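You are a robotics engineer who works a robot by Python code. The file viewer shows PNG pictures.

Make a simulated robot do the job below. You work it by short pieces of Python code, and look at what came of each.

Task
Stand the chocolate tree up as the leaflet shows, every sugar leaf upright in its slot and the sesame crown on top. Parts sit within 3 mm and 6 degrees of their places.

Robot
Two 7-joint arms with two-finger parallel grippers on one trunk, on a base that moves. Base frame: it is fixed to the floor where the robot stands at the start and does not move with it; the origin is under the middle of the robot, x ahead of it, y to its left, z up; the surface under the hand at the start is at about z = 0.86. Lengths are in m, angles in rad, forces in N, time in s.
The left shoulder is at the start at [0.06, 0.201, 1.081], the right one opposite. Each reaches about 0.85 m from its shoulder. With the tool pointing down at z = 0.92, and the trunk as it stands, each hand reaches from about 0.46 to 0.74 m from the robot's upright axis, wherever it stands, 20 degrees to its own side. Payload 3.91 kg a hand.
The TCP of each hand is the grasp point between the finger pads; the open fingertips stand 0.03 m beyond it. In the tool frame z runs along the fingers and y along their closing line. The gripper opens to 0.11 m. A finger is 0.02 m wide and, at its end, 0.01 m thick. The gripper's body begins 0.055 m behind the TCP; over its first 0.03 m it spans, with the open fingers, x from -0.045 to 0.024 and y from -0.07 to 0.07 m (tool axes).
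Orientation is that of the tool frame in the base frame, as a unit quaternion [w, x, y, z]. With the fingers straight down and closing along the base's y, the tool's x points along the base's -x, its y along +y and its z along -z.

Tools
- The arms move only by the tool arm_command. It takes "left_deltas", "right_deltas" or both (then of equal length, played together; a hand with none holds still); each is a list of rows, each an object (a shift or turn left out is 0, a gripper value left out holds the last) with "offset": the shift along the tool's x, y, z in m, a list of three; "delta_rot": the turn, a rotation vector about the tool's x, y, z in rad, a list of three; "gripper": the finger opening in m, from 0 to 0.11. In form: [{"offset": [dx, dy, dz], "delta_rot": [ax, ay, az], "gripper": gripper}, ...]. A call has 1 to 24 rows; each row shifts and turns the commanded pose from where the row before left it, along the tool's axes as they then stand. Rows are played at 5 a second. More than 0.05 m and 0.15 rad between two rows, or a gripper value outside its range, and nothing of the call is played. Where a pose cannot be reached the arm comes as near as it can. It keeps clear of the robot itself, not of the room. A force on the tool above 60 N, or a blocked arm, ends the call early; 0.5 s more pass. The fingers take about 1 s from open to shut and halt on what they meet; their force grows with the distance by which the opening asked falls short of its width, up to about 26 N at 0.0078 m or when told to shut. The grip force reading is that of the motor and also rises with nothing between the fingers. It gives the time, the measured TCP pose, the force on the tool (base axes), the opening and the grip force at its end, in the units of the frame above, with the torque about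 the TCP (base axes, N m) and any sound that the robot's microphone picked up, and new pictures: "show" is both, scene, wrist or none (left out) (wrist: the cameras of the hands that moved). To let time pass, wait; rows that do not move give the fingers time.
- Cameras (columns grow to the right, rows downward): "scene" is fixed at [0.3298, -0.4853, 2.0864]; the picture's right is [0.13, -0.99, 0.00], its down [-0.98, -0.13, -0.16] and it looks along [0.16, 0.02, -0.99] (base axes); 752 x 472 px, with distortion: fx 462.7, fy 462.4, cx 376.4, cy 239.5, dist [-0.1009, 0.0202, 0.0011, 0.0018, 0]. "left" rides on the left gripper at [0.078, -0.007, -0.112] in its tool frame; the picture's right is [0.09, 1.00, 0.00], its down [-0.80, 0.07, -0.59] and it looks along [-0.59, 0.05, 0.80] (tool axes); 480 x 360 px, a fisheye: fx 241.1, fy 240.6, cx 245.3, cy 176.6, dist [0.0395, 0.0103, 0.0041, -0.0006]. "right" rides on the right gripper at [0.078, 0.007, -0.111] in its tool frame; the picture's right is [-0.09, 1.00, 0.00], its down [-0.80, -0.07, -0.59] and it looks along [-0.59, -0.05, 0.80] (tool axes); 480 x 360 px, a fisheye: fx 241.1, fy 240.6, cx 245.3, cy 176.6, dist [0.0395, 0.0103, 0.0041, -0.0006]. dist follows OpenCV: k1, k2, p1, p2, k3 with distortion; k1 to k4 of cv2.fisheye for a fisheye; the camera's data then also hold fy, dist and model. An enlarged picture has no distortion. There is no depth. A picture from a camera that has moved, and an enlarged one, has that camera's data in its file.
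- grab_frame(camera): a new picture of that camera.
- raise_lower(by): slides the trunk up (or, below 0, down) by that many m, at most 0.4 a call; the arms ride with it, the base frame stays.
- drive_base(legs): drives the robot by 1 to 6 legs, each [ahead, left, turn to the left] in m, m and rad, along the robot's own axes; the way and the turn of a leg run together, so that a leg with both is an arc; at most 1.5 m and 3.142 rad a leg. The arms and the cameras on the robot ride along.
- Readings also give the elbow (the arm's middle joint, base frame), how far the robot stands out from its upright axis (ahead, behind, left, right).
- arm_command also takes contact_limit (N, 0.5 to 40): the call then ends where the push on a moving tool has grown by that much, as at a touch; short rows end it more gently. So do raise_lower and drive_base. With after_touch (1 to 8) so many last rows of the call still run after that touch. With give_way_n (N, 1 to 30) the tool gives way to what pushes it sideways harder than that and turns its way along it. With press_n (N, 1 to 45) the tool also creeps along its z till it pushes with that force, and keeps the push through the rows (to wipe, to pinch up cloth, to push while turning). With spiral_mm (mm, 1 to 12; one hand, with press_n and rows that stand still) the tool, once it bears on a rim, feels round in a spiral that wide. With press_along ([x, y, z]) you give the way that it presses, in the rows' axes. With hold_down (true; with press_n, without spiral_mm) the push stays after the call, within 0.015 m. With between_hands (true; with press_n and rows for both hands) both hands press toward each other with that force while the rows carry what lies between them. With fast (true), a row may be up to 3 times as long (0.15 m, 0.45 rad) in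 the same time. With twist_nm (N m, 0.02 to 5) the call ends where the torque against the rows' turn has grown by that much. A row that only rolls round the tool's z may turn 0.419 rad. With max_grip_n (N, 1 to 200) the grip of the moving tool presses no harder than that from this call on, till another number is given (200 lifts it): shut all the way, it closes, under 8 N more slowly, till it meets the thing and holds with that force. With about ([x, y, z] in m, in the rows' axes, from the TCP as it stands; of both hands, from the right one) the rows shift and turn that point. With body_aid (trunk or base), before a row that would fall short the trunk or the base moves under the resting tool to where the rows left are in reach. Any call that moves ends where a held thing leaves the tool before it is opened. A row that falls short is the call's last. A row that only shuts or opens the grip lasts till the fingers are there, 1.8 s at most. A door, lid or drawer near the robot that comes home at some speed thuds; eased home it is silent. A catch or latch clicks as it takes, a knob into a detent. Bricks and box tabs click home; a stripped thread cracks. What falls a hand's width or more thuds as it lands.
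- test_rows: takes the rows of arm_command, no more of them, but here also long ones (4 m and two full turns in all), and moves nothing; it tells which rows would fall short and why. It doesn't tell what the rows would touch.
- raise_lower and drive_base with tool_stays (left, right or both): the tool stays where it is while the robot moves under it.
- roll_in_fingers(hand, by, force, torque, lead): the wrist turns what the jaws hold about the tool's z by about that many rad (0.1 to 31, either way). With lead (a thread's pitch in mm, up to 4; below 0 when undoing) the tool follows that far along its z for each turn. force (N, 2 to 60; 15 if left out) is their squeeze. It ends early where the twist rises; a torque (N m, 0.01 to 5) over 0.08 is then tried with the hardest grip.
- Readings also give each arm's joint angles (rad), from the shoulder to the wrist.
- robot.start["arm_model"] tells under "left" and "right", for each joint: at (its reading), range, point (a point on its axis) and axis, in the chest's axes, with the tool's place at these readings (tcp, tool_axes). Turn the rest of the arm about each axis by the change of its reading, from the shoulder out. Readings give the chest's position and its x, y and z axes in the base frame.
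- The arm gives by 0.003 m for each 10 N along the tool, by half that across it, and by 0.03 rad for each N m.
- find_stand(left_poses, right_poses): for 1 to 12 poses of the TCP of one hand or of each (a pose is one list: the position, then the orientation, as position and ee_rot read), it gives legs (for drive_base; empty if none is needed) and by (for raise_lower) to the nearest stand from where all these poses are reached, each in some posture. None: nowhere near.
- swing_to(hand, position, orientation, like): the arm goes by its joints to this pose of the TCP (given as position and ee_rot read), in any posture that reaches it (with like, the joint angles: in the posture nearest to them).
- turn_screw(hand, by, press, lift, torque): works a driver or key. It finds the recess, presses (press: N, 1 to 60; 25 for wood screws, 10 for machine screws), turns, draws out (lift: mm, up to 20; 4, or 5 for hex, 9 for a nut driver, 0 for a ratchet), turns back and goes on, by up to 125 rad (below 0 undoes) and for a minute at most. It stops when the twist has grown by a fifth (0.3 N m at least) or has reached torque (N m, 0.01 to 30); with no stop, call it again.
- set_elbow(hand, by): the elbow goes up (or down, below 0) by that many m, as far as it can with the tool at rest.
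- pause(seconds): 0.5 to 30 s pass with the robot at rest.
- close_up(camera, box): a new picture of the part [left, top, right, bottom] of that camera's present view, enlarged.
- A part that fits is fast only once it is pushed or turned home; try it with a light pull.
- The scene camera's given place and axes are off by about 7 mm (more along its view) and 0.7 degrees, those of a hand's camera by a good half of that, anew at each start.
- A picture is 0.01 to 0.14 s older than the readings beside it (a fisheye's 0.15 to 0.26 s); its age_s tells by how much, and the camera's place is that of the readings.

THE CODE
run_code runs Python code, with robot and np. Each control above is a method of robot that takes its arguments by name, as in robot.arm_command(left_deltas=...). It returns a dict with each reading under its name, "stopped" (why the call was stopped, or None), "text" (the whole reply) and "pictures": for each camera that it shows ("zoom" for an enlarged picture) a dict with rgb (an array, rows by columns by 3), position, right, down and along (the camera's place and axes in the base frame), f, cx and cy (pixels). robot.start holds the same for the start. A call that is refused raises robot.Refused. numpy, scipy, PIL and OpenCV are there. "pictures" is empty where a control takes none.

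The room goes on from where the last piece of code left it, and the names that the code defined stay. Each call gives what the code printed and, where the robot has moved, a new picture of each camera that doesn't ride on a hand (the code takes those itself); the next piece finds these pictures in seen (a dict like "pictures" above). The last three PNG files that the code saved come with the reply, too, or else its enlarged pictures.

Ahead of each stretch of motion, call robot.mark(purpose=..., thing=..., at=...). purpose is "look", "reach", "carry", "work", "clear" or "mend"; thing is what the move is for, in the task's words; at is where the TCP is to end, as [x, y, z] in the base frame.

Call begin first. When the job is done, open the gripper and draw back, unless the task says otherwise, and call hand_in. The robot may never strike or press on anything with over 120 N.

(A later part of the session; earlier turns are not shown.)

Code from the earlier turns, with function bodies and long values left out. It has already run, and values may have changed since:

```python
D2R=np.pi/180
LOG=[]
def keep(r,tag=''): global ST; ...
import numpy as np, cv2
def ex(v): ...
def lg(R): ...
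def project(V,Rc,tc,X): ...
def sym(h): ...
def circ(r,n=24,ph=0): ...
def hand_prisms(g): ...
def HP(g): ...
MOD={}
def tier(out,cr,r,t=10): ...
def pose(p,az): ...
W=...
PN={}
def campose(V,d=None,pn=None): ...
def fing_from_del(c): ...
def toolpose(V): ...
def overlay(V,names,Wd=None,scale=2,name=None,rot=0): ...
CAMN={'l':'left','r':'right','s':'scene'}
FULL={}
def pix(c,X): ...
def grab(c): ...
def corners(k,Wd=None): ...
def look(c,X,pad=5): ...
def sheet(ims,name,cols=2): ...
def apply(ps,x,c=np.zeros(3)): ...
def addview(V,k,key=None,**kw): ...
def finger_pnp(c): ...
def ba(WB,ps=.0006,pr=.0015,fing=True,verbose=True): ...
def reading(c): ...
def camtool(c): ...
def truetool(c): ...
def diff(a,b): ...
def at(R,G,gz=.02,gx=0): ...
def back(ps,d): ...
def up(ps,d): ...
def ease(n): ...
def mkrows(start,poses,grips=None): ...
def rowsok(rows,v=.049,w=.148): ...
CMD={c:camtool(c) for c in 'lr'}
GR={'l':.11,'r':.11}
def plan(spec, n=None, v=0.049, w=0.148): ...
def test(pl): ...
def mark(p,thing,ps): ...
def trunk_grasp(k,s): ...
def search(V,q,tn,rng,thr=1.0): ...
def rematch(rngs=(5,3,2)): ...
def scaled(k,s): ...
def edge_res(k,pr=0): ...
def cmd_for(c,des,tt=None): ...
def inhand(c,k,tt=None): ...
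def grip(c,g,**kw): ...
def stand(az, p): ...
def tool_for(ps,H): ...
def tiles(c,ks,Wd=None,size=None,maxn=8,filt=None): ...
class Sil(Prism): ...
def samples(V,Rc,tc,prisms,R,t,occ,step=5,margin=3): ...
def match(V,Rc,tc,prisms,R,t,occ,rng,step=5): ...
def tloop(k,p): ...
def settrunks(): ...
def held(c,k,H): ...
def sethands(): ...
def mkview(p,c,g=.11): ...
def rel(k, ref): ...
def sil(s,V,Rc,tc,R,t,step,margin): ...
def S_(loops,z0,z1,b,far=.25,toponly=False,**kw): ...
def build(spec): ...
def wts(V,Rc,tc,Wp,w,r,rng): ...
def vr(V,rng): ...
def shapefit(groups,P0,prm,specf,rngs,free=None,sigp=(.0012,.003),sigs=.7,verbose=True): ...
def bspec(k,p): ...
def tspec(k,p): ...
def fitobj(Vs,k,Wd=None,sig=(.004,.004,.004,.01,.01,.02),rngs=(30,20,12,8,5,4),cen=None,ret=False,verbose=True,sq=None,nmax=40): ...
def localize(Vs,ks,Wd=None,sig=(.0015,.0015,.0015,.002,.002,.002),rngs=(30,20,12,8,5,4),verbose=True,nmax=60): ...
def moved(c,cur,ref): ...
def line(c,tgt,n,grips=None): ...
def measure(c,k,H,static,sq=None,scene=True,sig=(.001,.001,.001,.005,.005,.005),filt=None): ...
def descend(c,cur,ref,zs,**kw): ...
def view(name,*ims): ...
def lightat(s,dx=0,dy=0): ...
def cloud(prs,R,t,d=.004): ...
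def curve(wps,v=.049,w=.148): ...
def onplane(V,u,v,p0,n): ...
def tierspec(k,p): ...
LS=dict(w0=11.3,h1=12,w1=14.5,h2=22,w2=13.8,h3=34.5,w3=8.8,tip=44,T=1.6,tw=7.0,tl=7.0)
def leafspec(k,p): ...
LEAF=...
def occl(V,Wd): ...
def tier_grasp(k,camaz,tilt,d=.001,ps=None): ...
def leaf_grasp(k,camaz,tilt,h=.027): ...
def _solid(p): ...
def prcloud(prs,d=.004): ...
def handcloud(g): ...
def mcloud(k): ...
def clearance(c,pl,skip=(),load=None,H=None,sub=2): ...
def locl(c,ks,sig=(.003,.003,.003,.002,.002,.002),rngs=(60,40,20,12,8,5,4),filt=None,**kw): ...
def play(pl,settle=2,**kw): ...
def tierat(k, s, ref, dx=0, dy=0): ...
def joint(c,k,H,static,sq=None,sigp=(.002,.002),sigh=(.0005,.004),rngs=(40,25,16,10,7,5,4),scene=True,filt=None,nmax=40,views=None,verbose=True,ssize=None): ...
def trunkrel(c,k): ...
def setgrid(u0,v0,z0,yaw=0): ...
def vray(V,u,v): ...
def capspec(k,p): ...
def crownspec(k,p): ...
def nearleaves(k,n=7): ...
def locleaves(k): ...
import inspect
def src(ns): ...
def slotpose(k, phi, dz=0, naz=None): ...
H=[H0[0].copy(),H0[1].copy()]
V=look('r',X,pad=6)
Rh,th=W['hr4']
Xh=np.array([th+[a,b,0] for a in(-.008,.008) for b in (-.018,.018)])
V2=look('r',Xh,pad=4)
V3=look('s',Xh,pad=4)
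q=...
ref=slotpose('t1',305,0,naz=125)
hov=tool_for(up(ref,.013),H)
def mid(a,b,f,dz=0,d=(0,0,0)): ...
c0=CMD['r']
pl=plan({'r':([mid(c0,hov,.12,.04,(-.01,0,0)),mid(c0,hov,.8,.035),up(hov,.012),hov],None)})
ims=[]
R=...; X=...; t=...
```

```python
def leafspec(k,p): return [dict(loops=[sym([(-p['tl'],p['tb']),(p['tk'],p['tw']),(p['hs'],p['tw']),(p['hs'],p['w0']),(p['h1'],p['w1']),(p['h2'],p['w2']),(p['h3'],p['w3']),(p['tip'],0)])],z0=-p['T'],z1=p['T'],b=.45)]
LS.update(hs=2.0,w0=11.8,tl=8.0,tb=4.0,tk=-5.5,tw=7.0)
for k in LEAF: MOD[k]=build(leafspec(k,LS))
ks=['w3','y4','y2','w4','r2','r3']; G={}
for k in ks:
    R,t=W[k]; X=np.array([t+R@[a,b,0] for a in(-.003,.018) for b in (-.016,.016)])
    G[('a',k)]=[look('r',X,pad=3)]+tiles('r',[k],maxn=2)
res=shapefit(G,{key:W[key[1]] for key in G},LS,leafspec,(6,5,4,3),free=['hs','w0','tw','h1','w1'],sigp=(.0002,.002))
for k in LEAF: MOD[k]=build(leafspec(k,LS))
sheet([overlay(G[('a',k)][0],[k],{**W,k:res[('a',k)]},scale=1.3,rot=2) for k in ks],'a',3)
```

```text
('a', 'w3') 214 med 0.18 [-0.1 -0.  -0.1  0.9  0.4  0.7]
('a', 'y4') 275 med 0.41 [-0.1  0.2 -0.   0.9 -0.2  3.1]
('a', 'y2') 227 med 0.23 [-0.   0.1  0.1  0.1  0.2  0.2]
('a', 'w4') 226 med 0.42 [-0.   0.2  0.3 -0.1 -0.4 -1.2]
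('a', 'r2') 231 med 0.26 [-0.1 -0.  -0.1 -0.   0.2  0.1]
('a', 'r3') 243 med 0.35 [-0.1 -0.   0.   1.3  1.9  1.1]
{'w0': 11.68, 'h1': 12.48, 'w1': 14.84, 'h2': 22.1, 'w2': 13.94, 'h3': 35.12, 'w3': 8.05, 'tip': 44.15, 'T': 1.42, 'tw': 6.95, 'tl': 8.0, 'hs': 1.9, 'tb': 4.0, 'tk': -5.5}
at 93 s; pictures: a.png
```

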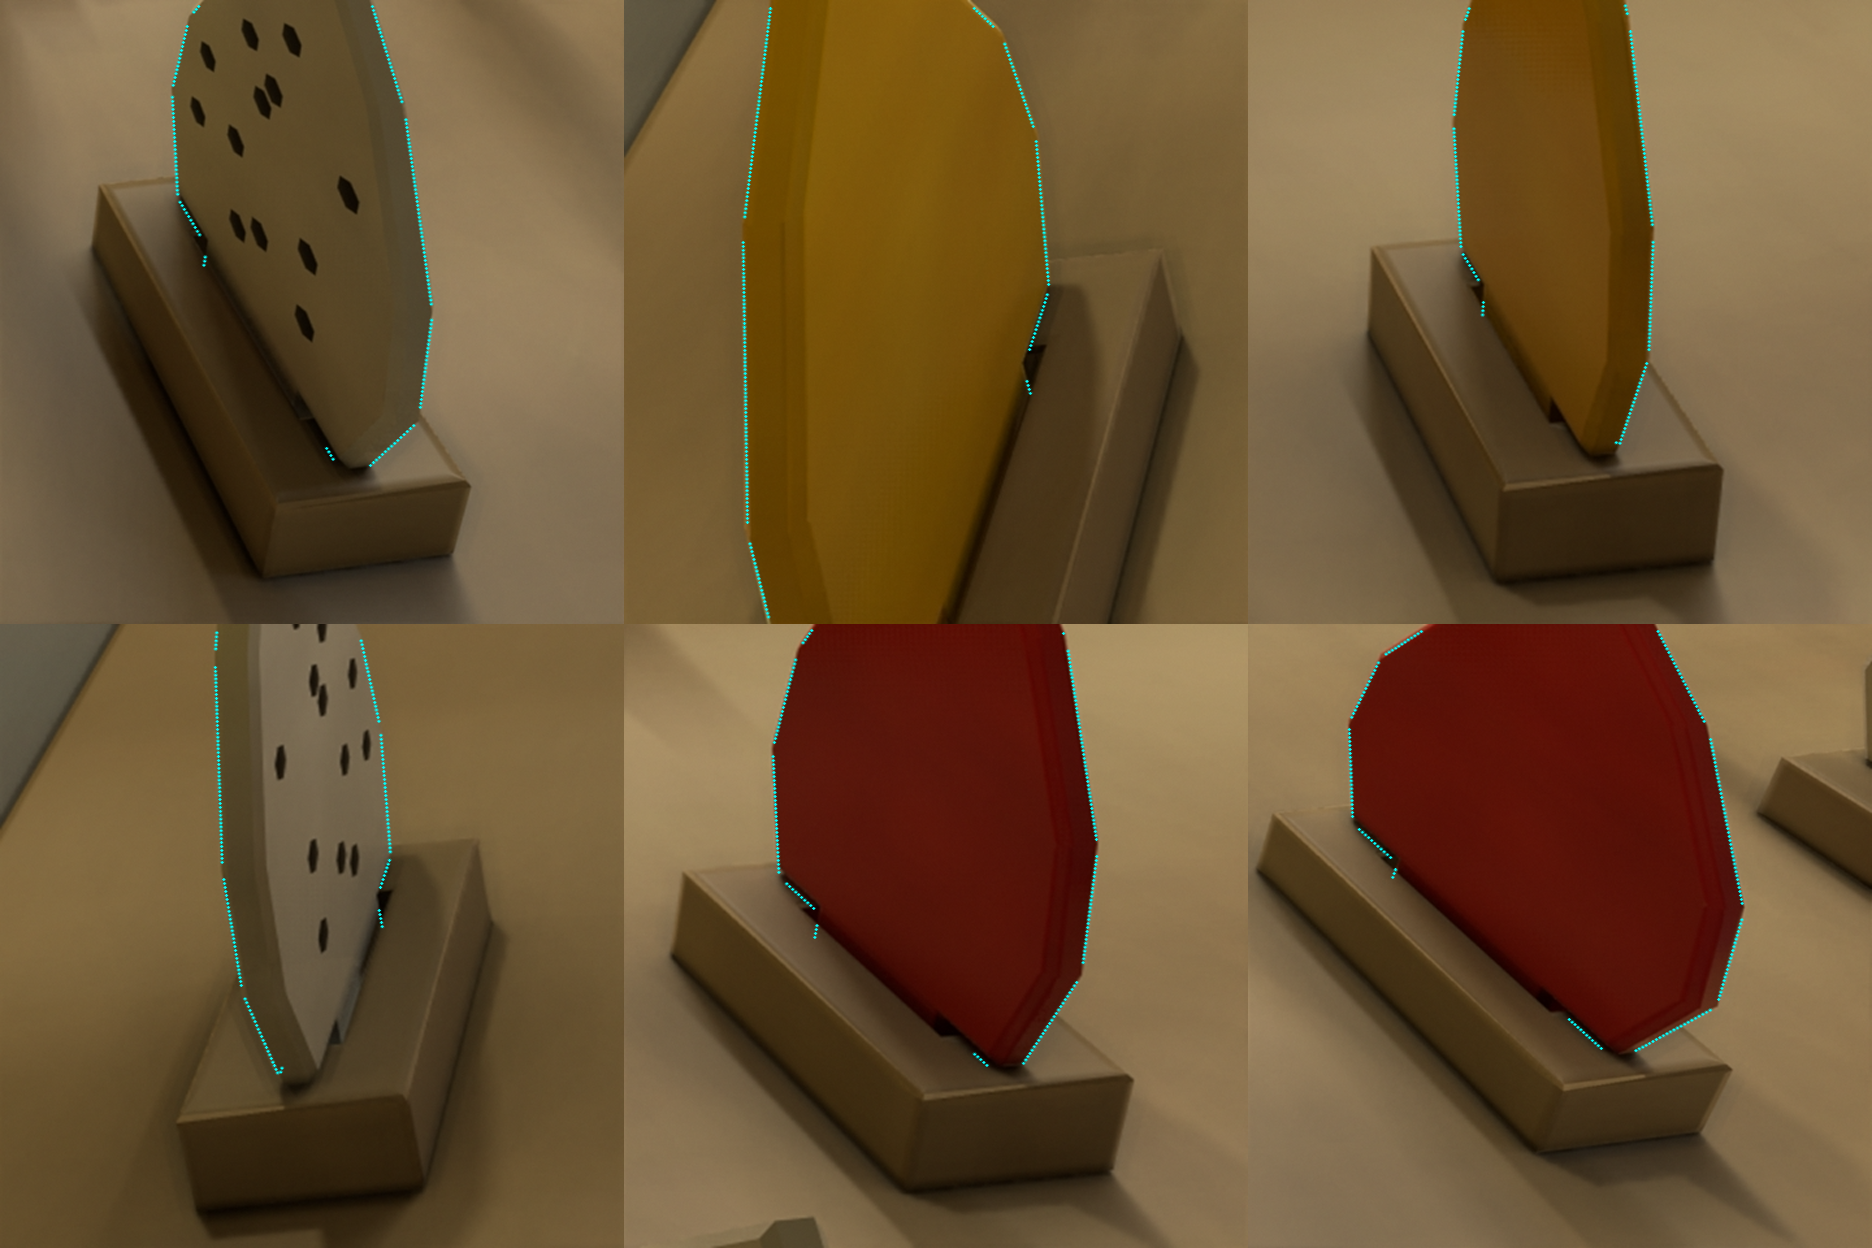

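```python
LS.update(tl=7.0,tb=5.7,tk=-5.0,tw=7.0)
for k in LEAF: MOD[k]=build(leafspec(k,LS))
held('r','r4',H); sethands()
R,t=W['r4']; X=np.array([t+R@[a,b,0] for a in(-.012,.012) for b in (-.015,.015)])
V=look('r',X,pad=6); Vs=look('s',corners('r4'),pad=1)
V4=look('r',np.array([t+R@[a,b,0] for a in(.02,.05) for b in (-.01,.01)]),pad=6)
view('a',overlay(V,['r4'],scale=1.5),overlay(V4,['r4'],scale=1.5))
view('b',overlay(Vs,['r4'],scale=2))
print(project(V,*campose(V),np.array([t+R@[a/1e3,b/1e3,0] for a,b in [(LS['hs'],-LS['w0']),(-7,-5.7),(-5,-7),(LS['h1'],-LS['w1'])]]))*1.5)
print(project(V4,*campose(V4),np.array([t+R@[a/1e3,b/1e3,0] for a,b in [(LS['h2'],-LS['w2']),(LS['h3'],-LS['w3']),(LS['tip'],0)]]))*1.5)
print(project(Vs,*campose(Vs),np.array([t+R@[a/1e3,b/1e3,0] for a,b in [(LS['h1'],LS['w1']),(LS['h2'],LS['w2']),(LS['h3'],LS['w3']),(LS['tip'],0)]]))*2)
print([ (l[1]['time_s'],l[1]['right_position']) for l in LOG[-4:]])
```

```text
[[349.9931 306.6422]
 [350.1212 238.7978]
 [350.1474 253.8267]
 [355.1005 434.1054]]
[[333.0177  76.3122]
 [352.0771 324.3731]
 [369.0103 513.6574]]
[[573.8487 422.3775]
 [617.6041 417.9246]
 [729.5419 430.2242]
 [852.8536 454.7142]]
[(88.9, [0.4457, -0.8916, 0.9554]), (90.0, [0.4534, -0.8624, 0.9178]), (92.1, [0.4534, -0.8621, 0.9182]), (93.5, [0.4539, -0.8623, 0.9531])]
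at 93 s; pictures: a.png, b.png
```

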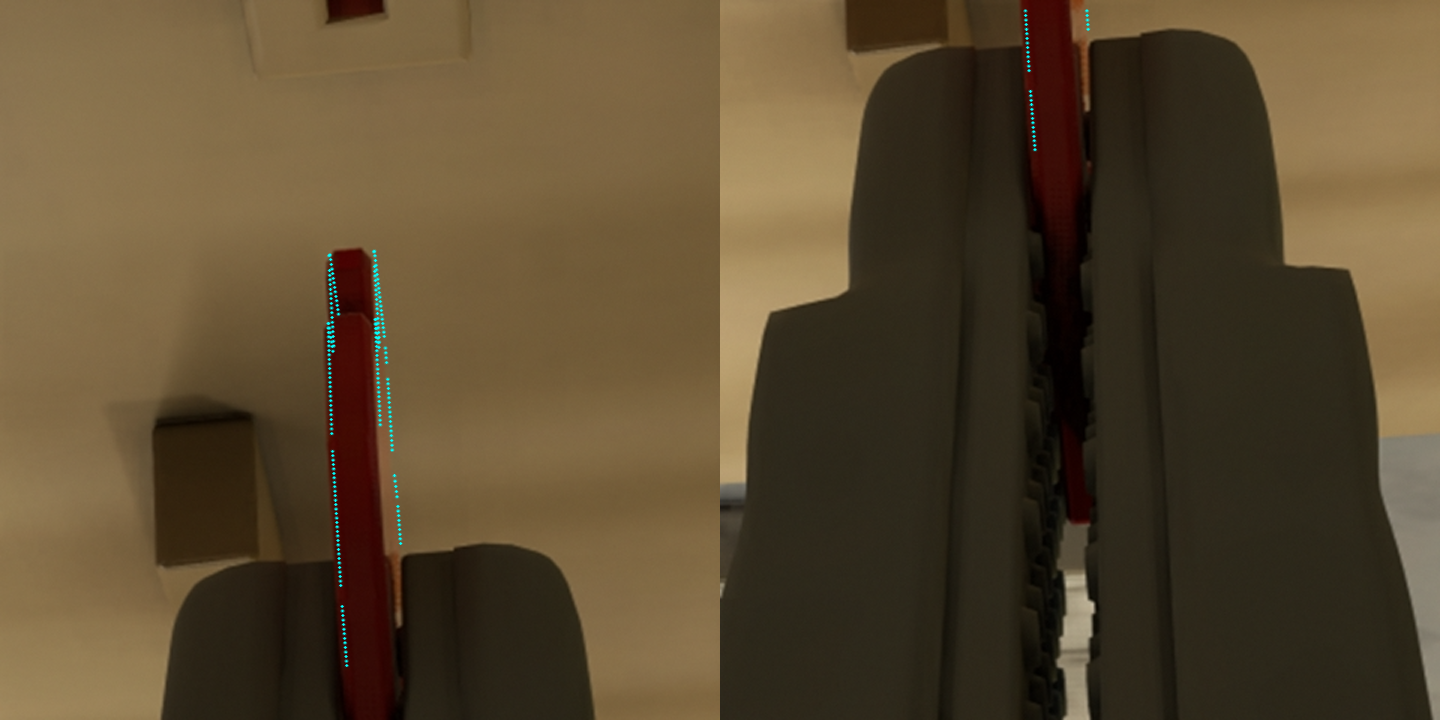

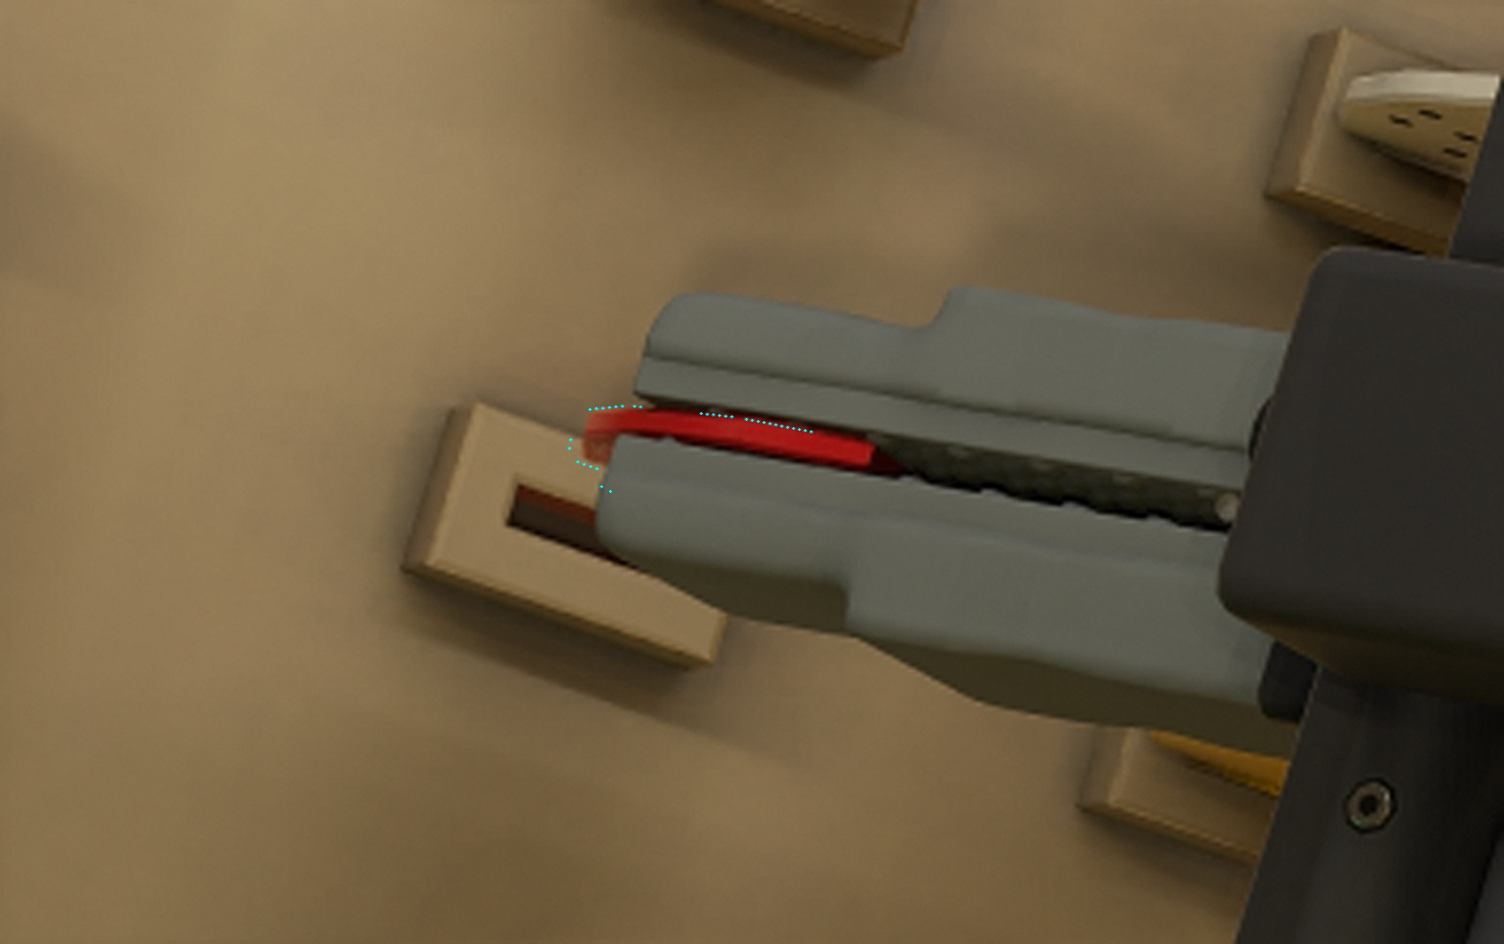

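```python
for k in ['y2','w4','r2','w3']:
    Vk=tiles('s',[k]); fitobj(Vk,k,sig=(.002,.002,.0001,.001,.001,.001),rngs=(12,8,5,4))
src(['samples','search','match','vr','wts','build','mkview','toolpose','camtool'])
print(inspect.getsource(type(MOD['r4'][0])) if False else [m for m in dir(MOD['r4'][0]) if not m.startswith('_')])
```

```text
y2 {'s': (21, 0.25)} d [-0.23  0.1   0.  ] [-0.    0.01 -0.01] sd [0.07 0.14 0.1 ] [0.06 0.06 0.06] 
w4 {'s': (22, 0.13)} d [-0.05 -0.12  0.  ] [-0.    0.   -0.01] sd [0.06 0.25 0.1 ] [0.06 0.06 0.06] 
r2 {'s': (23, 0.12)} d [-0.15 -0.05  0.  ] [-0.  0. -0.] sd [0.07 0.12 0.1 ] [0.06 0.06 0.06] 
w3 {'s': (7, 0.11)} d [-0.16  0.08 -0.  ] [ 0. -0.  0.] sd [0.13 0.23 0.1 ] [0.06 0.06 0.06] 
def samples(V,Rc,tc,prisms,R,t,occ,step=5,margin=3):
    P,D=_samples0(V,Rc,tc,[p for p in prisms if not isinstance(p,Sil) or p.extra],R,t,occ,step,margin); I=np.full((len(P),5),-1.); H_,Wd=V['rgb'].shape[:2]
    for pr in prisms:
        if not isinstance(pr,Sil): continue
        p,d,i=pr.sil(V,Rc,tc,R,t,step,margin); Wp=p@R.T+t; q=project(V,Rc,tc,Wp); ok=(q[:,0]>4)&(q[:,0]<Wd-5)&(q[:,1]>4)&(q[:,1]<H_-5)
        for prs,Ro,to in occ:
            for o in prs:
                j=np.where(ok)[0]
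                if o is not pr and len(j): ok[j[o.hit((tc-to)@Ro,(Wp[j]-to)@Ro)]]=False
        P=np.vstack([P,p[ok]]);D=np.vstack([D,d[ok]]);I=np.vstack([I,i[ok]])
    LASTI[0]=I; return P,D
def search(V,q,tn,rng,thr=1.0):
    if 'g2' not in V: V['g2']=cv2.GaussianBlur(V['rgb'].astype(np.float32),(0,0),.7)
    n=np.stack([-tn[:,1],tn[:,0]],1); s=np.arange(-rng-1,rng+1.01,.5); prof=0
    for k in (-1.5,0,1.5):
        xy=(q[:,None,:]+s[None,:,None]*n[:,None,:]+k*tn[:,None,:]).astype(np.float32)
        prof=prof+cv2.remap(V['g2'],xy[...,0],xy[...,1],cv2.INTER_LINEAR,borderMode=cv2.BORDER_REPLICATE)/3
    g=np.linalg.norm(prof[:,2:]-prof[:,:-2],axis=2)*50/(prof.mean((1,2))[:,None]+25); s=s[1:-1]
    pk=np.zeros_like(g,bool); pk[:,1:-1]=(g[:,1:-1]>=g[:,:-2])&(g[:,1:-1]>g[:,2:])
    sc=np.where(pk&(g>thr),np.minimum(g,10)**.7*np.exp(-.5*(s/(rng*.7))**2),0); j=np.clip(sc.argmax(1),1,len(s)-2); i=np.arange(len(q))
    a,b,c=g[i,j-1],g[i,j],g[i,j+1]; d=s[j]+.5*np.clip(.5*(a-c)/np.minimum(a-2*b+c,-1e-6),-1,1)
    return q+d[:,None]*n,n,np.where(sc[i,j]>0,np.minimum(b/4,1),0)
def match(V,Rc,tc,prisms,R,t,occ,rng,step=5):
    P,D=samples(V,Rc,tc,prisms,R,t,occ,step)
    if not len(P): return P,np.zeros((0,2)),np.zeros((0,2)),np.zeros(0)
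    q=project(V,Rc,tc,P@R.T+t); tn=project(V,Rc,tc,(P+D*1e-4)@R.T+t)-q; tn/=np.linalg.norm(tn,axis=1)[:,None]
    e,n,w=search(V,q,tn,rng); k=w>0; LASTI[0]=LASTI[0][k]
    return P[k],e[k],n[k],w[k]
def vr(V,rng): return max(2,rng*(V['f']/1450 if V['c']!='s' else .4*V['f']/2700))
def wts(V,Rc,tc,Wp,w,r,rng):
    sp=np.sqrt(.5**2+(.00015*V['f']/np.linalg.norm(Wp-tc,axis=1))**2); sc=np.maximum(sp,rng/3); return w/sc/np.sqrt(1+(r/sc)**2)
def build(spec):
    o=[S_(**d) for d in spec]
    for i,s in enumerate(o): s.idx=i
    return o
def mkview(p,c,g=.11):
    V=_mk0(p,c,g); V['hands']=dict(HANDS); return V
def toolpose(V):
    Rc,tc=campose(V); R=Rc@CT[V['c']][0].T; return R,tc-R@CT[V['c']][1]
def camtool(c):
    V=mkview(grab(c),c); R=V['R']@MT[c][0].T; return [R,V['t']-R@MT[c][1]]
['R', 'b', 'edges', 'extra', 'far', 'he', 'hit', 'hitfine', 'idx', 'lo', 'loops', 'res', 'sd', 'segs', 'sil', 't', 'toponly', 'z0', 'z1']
at 93 s; pictures: 740_zoom.png, 741_zoom.png, 742_zoom.png
```

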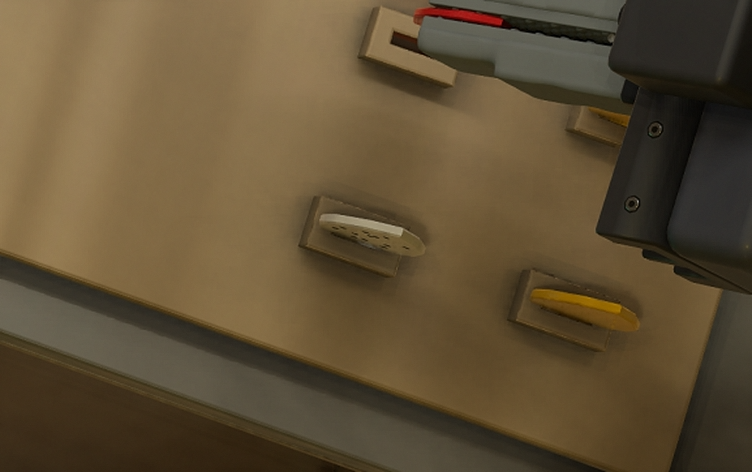

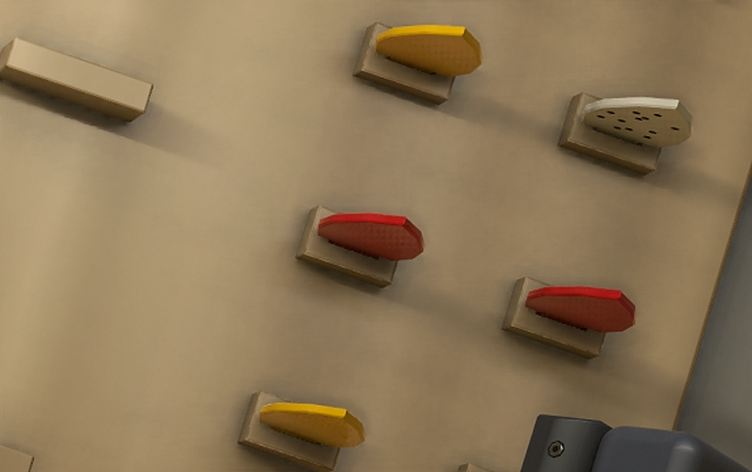

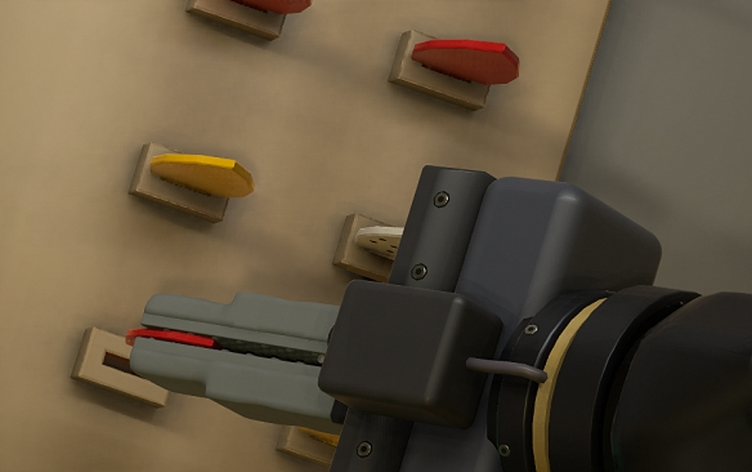

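```python
H[1][2]-=.0016
SH=LS['hs']/1e3
def leafcheck(k,H,c='r'):
    held(c,k,H); sethands(); R,t=W[k]; Rc,tc=campose(mkview(FULL[c],c)); sg=np.sign((tc-t)@R[:,1]); out=[]
    for P in ([-LS['tl'],sg*LS['tb']],[LS['hs'],sg*LS['w0']],[LS['tip'],0]):
        X=t+R@[P[0]/1e3,P[1]/1e3,0]; V=look(c,X[None],pad=38); Rc,tc=campose(V)
        Xs=np.array([X+R[:,2]*d for d in(-.0004,0,.0004)]); q=project(V,Rc,tc,Xs); tn=project(V,Rc,tc,Xs+R[:,2]*1e-4)-q; tn/=np.linalg.norm(tn,axis=1)[:,None]
        e,n,w=search(V,q,tn,14); upv=project(V,Rc,tc,Xs+R[:,0]*1e-3)-q
        out.append(np.median(((e-q)*n).sum(1)/(upv*n).sum(1)))
    return np.round(out,2)
print(leafcheck('r4',H))
ref=slotpose('t1',305,-SH,naz=125)
hov=tool_for(up(ref,.015),H)
c0=CMD['r']
pl=plan({'r':([mid(c0,hov,.12,.04,(-.01,0,0)),mid(c0,hov,.8,.035),up(hov,.012),hov],None)})
clearance('r',pl,load='r4',H=H)
r=play(pl)
held('r','r4',H); Vt=locl('r',['t1']); held('r','r4',H); print(rel('r4',ref))
print(leafcheck('r4',H))
R,t=ref; X=np.array([t+R@[a,b,c_] for a in(0,.03) for b in (-.02,.02) for c_ in(-.012,.012)])
V=look('r',X,pad=4); Vs=look('s',X,pad=4)
view('a',overlay(V,['r4','t1'],scale=2,rot=2)); view('b',overlay(Vs,['r4','t1'],scale=2))
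```

```text
[ 0.07 -0.35 -0.55]
r 11 hr4:34 hr4:51 - - - - - t1:37 t1:27 t1:15 t1:6
right t 96.7 err [-4.32  1.21 -1.17 -0.03  0.12  0.47] F [-0.1, 0.2, 0.4] M [0.0, 0.04, -0.03] g 0.0024 16.2 q [-0.36  0.53 -0.27  1.85  0.34  0.31 -0.85] cz 1.0808
loc r n 809 med 0.32 pn [ 0.64 -0.16 -0.48  2.79  0.25 -1.75] sd [0.18 0.11 0.2  0.77 1.1  0.69]
[-4.17  0.65 13.78  0.11  0.15  0.37]
[-0.12 -0.21 -0.52]
at 97 s; pictures: scene, a.png, b.png
```

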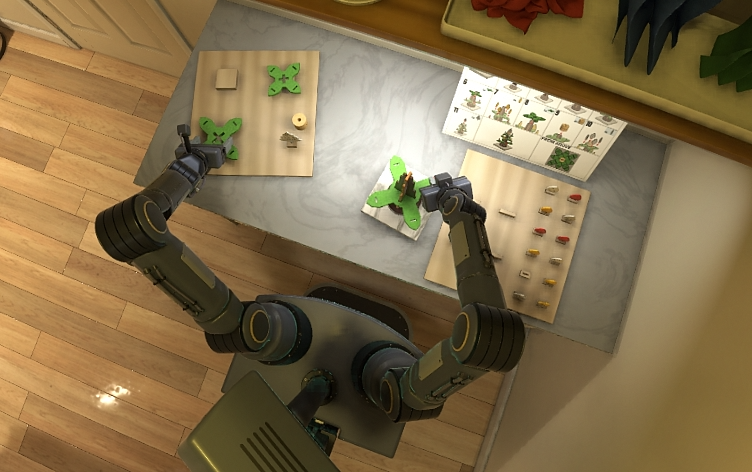

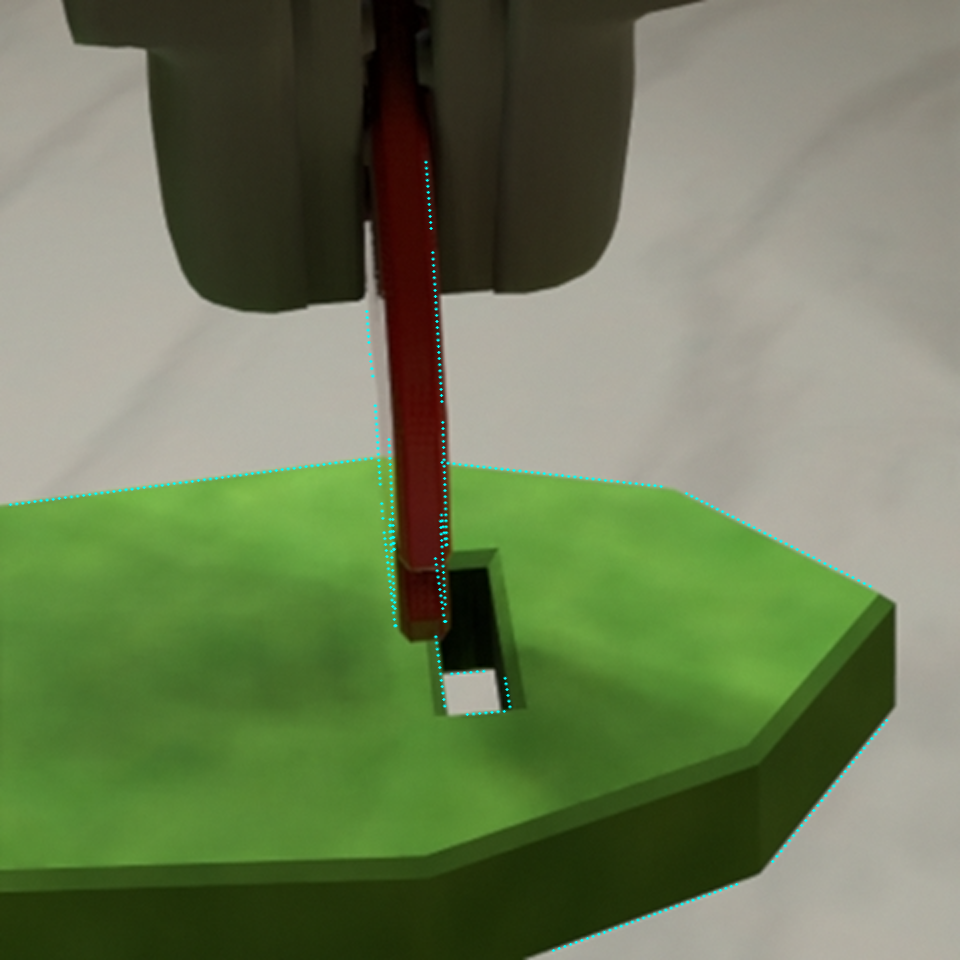

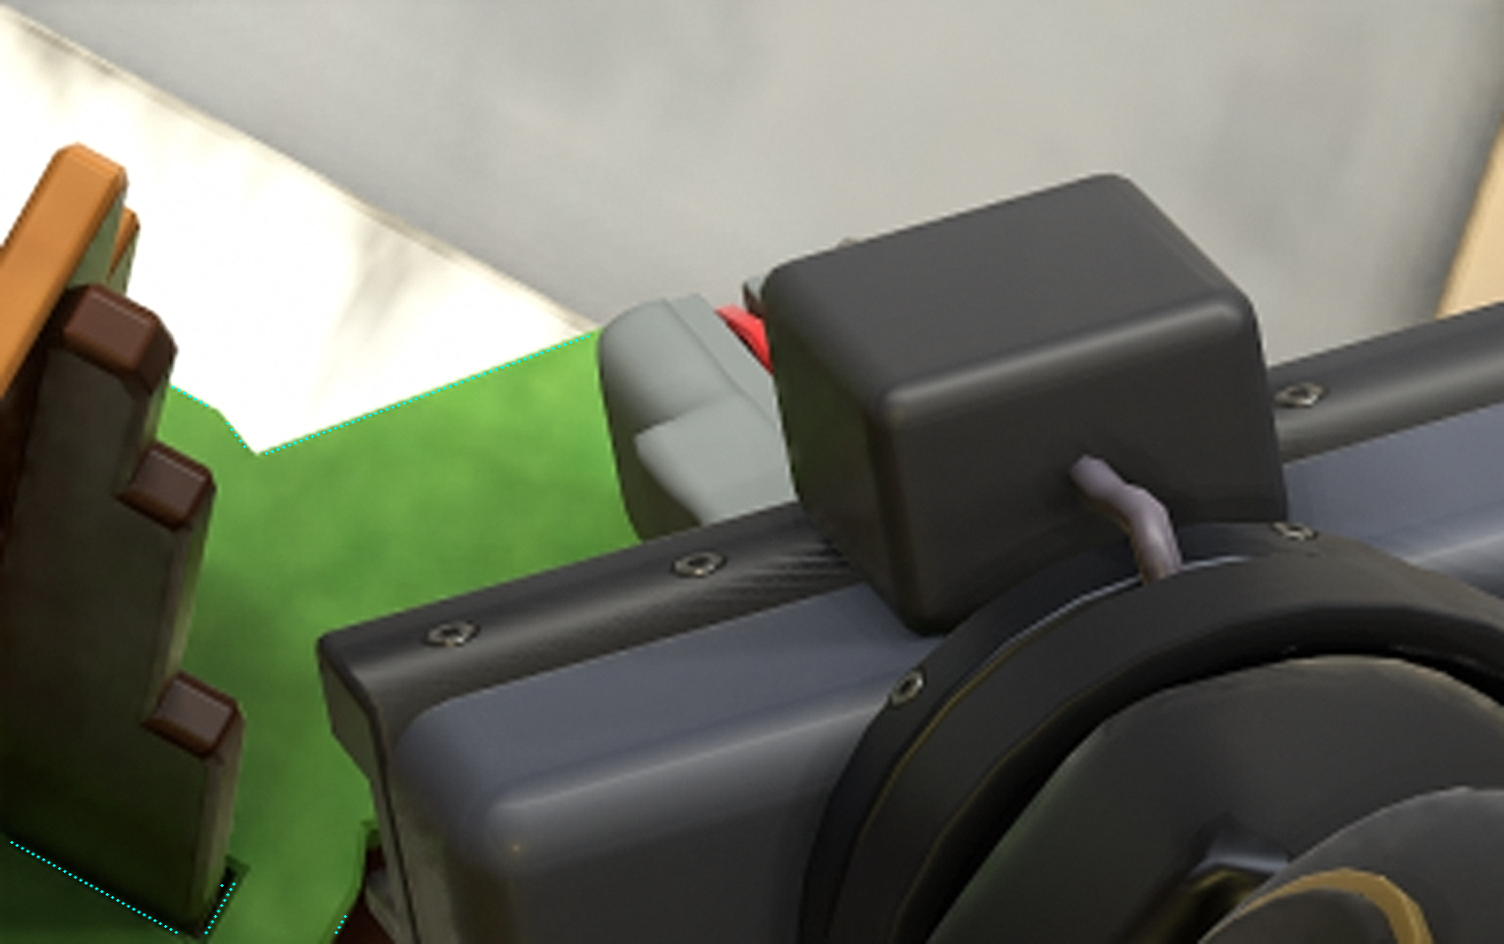

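```python
def leaffit(k,H,c='r'):
    held(c,k,H); sethands(); R,t=W[k]
    Vs=[look(c,np.array([t+R@[a,b,0] for a in(-.007,.016) for b in (-.015,.015)]),pad=12)]
    Rt,tt=truetool(c); ps=fitobj(Vs,k,sig=(.0004,.0004,.0001,.004,.004,.004),rngs=(10,7,5),verbose=False)
    d=(ps[1]-t)@R[:,2]; W[k]=[R,t+d*R[:,2]]; return inhand(c,k),round(d*1e3,2)
def lrel(k,ref): # along-slot, across-slot, height (mm), and turns about these (deg)
    A=ref[0][:,[1,2,0]]; return np.r_[A.T@(W[k][1]-ref[1])*1e3,A.T@lg(W[k][0]@ref[0].T)/D2R].round(2)
H,d=leaffit('r4',H); print(d,H[1],lrel('r4',ref))
def go(c,tgt,fr,**kw):
    a=CMD[c]; rv=lg(tgt[0]@a[0].T); ps=[]
    for f in fr:
        fx,fz=(f if isinstance(f,tuple) else (f,f)); d=tgt[1]-a[1]; ps.append([ex(rv*fx)@a[0],a[1]+d*[fx,fx,fz]])
    return play({c:(mkrows(a,ps),ps,None)},**kw)
tg=moved('r',W['r4'],up(ref,.0108))
r=go('r',tg,[(.7,.4),(1,1)])
def lview(k,tk,ref,H,show=True):
    held('r',k,H); locl('r',[tk]); held('r',k,H); print('rel',lrel(k,ref),leafcheck(k,H))
    if show:
        R,t=ref; X=np.array([t+R@[a,b,c_] for a in(0,.02) for b in (-.014,.014) for c_ in(-.008,.008)])
        V=look('r',X,pad=4); view('a',overlay(V,[k,tk],scale=1.5,rot=2))
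lview('r4','t1',ref,H)
```

```text
-0.27 [ 0.0152 -0.0003  0.0419] [-2.49  3.15 13.78  0.18  0.03  0.37]
right t 97.6 err [-3.54  2.1   0.44 -0.42  0.1   0.15] F [0.1, -0.2, -0.1] M [-0.03, -0.02, 0.03] g 0.0024 15.9 q [-0.37  0.55 -0.28  1.84  0.33  0.3  -0.84] cz 1.0808
loc r n 831 med 0.36 pn [-0.49 -2.04 -1.28  2.81 -0.3   0.2 ] sd [0.2  0.11 0.19 0.76 1.1  0.76]
rel [-0.99 -0.67 11.66 -0.35  0.19 -0.21] [ 0.08 -0.52 -0.31]
at 98 s; pictures: scene, a.png
```

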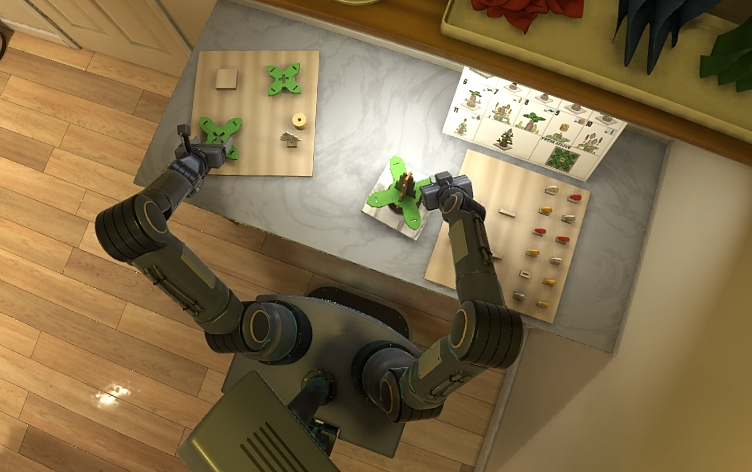

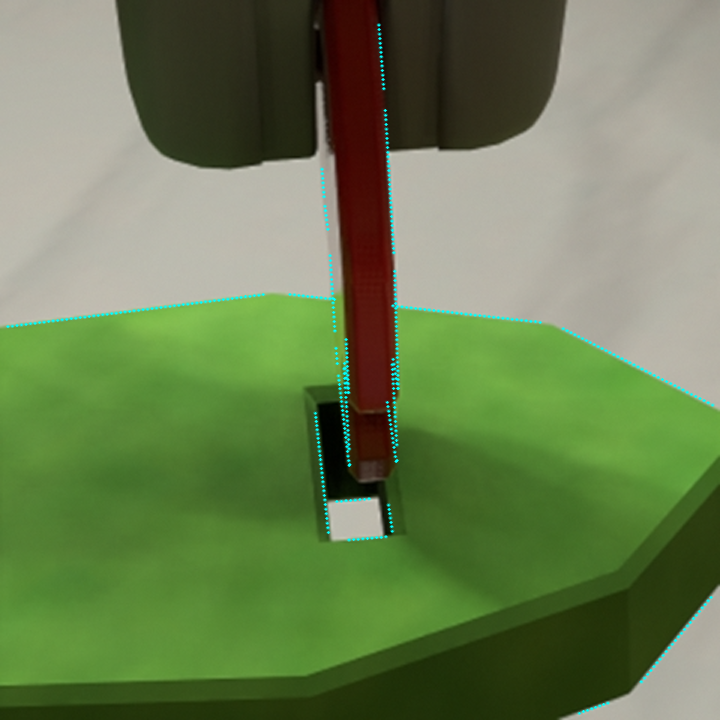

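```python
def insert(k,ref,gain=.85,over=.001,lim=3,c='r'):
    a=CMD[c]; tg=moved(c,W[k],ref); d=tg[1]-a[1]; h=-d[2]; rv=lg(tg[0]@a[0].T)*.7; 
    # turn about the leaf's foot
    E=ex(rv); p=W[k][1]; lat=(ref[1]-p)*[gain,gain,0]; b=[E@a[0],a[1]+(E-np.eye(3))@(camtool(c)[1]-p)+lat]; h=p[2]-ref[1][2]
    ps=[up(b,-z) for z in (.0008,.003,.006,(h+.006)/2,h+over)]
    r=play({c:(mkrows(a,ps),ps,None)},contact_limit=lim); return r,ps
r,ps=insert('r4',ref)
print(r['right_mean force'] if 'right_mean force' in r else '')
lview('r4','t1',ref,H)
```

```text
right t 99.2 err [-5.2  -0.91  0.74 -0.18  0.28 -0.04] F [0.3, 0.1, 0.9] M [-0.01, -0.06, -0.03] g 0.0024 16.0 q [-0.32  0.56 -0.24  1.85  0.35  0.27 -0.87] cz 1.0808
[0.19, -0.03, 1.05]
loc r n 494 med 0.57 pn [-0.02  1.26 -3.8   1.41 -6.08  0.02] sd [0.15 0.12 0.24 1.48 1.15 0.88]
rel [-0.63  0.58 -2.63 -0.06 -0.16 -0.26] [-0.09 -0.44 -0.64]
at 99 s; pictures: scene, a.png
```

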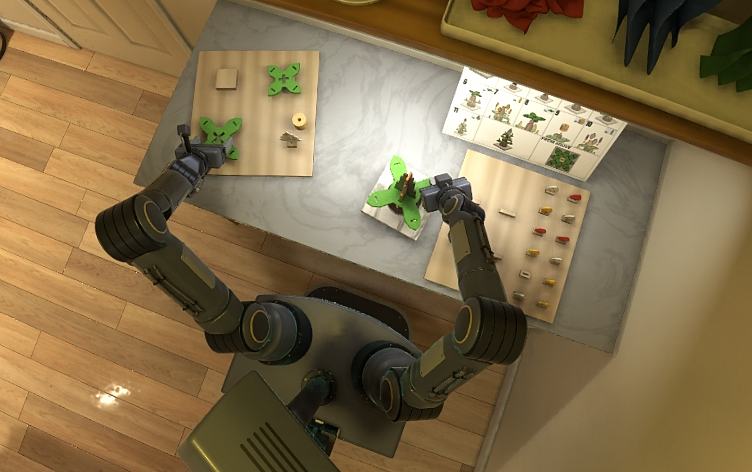

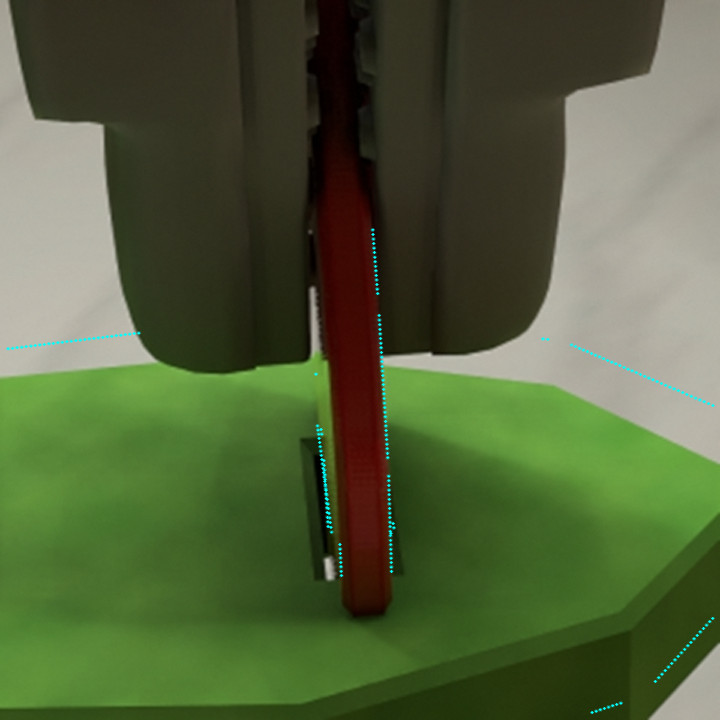

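```python
grab('r'); grab('s'); V0=mkview(FULL['r'],'r'); PN[V0['pid']]=np.zeros(6); sethands()
Vt=locl('r',['base'],rngs=(30,20,12,8,5,4))
held('r','r4',H); print(lrel('r4',ref))
Wn=dict(W)
for k in ['t1','dark','light']:
    Vs=tiles('s',[k])+tiles('r',[k]); Wn[k]=fitobj(Vs,k,Wd=Wn,sig=(.003,.003,.003,.03,.03,.03),rngs=(50,30,20,12,8,5,4))
V=look('r',corners('t1'),pad=4); Vs=look('s',corners('t1'),pad=4)
view('a',overlay(V,['r4','t1','dark','light','base'],Wn,scale=2,rot=2)); view('b',overlay(Vs,['t1','dark','light','base'],Wn,scale=2))
```

```text
loc r n 355 med 0.50 pn [ 0.73 -0.11 -2.11  1.66  0.51  1.55] sd [0.27 0.18 0.31 1.14 1.16 1.15]
[-1.25 -0.39 -1.71  0.16  0.14 -0.18]
t1 {'s': (523, 0.64), 'r': (826, 0.35)} d [ 0.15 -0.39  0.27] [ 1.26  1.08 -0.22] sd [0.04 0.06 0.05] [0.05 0.06 0.04] 
dark {'s': (75, 0.3), 'r': (149, 0.34)} d [-0.43 -0.64  0.09] [ 0.27 -0.21 -0.11] sd [0.09 0.06 0.16] [0.05 0.06 0.21] 
light {'s': (56, 0.21), 'r': (336, 1.21)} d [-0.12 -0.58 -0.77] [ 0.43  0.33 -0.3 ] sd [0.04 0.08 0.11] [0.05 0.07 0.15]
at 99 s; pictures: a.png, b.png
```

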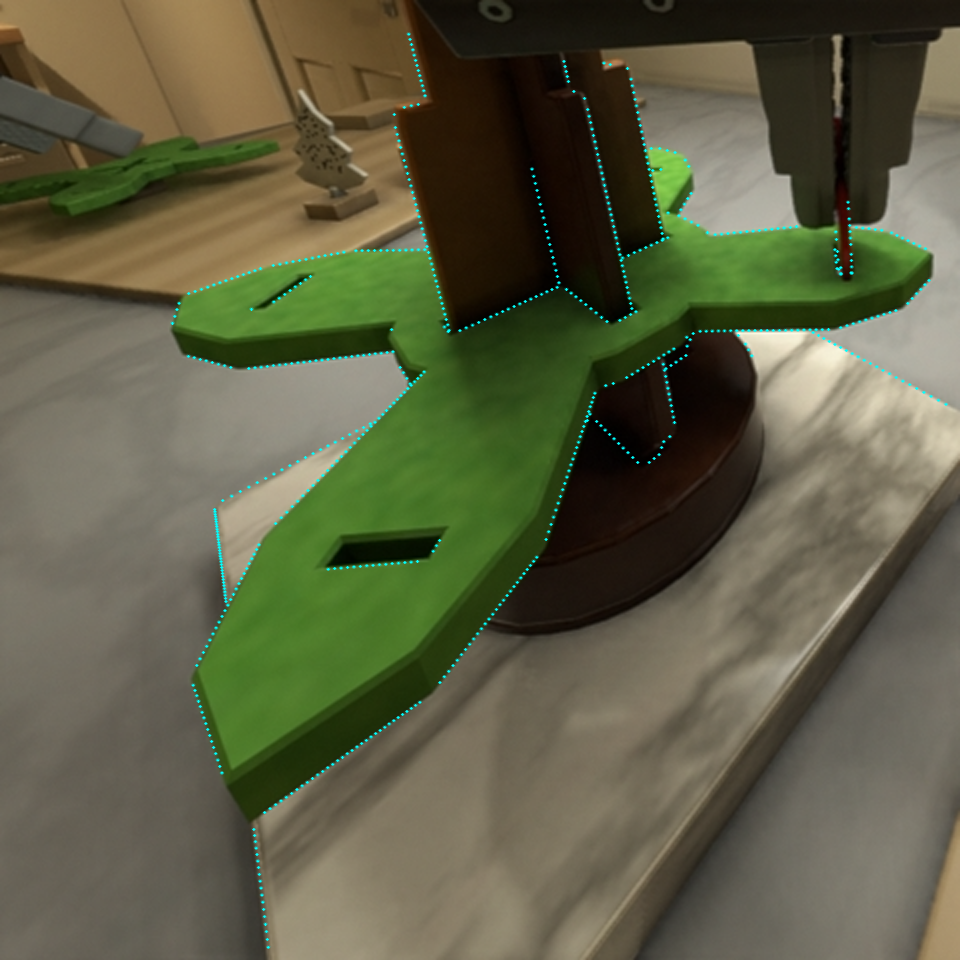

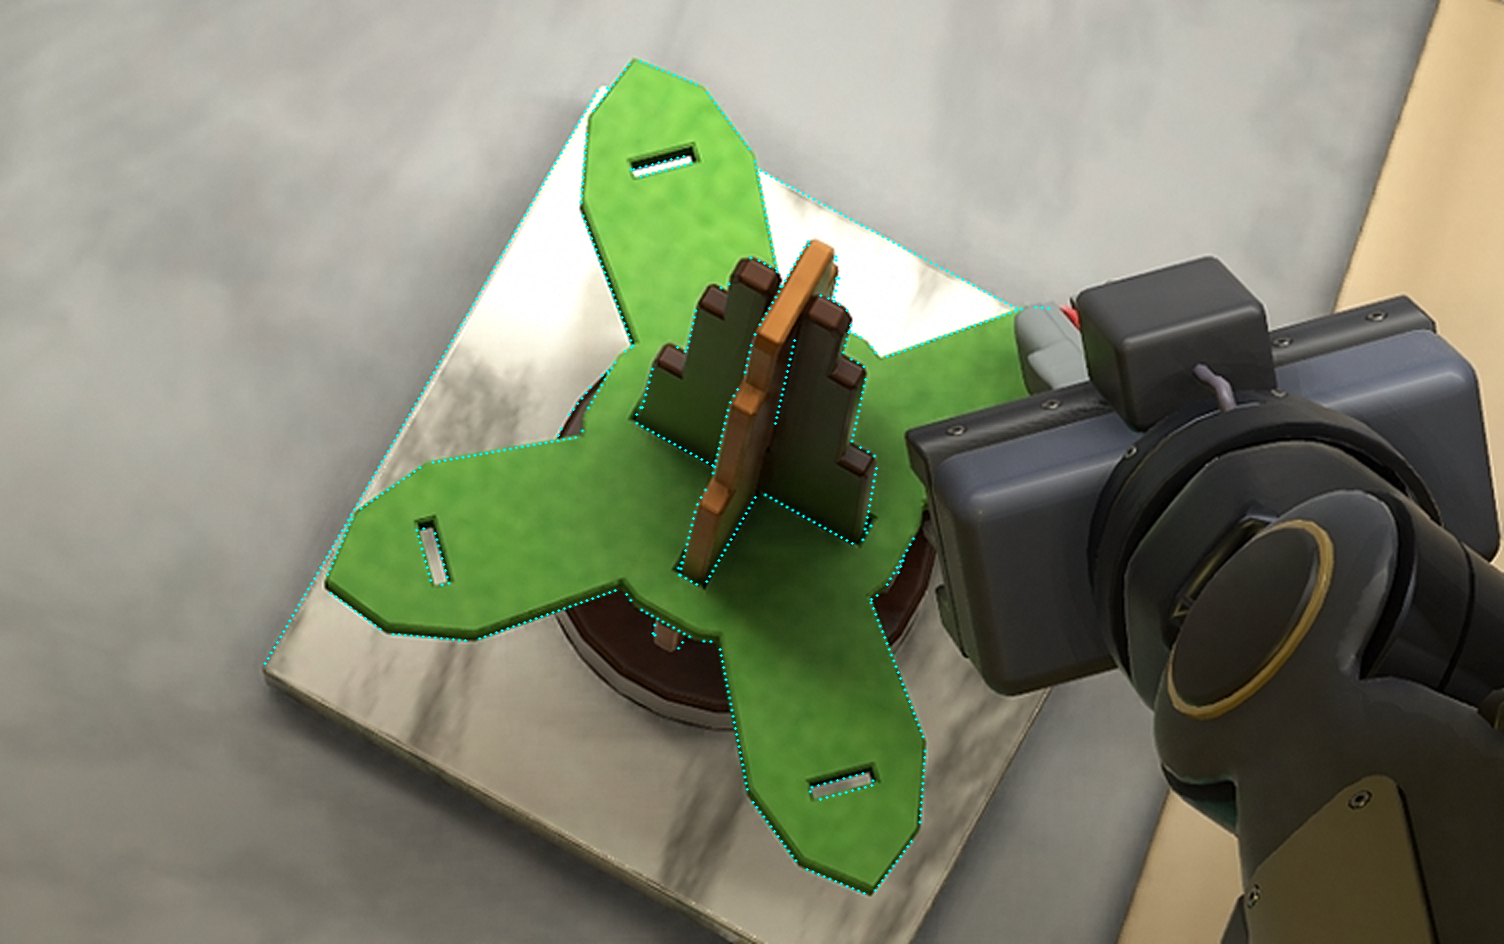

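```python
W['r4']=slotpose('t1',305,-SH,naz=125)
def release(k,lift=0,g=.012,c='r',thing='sugar leaf'):
    mark('clear',thing,back(CMD[c],.04)); h=CAMN[c]; rows=[]
    if lift: ps=[up(CMD[c],lift)]; rows=mkrows(CMD[c],ps); CMD[c]=ps[-1]
    r=keep(robot.arm_command(**{h+'_deltas':rows+[{'gripper':g}]})); GR[c]=g; grab(c); grab('s'); print('released',r['time_s'],r[h+'_grip_width'],r[h+'_ft_force'],r['stopped'])
release('r4',.0014,thing='red sugar leaf')
PN[mkview(FULL['r'],'r')['pid']]=np.zeros(6); sethands()
Vt=locl('r',['base'],rngs=(30,20,12,8,5,4))
def fittree(ks,cams='sr',sig=(.002,.002,.002,.02,.02,.02),rngs=(30,20,12,8,5,4)):
    for k in ks:
        Vs=sum([tiles(c,[k]) for c in cams],[])
        if Vs: W[k]=fitobj(Vs,k,sig=sig,rngs=rngs)
fittree(['t1']); ref=slotpose('t1',305,-SH,naz=125); W['r4']=ref
R,t=ref; X=np.array([t+R@[a,b,c_] for a in(0,.035) for b in (-.014,.014) for c_ in(-.008,.008)])
V=look('r',X,pad=4); view('a',overlay(V,['r4','t1'],scale=2,rot=2))
```

```text
released 100.5 0.0124 [-0.6, 0.4, 0.0] None
loc r n 364 med 0.41 pn [ 1.8  -1.09 -1.39  2.1   1.    0.18] sd [0.29 0.17 0.3  1.12 1.19 1.17]
t1 {'s': (532, 0.67), 'r': (843, 0.33)} d [ 0.33  0.05 -0.63] [-0.09  0.14 -0.26] sd [0.04 0.06 0.05] [0.05 0.06 0.04]
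at 100 s; pictures: scene, a.png
```

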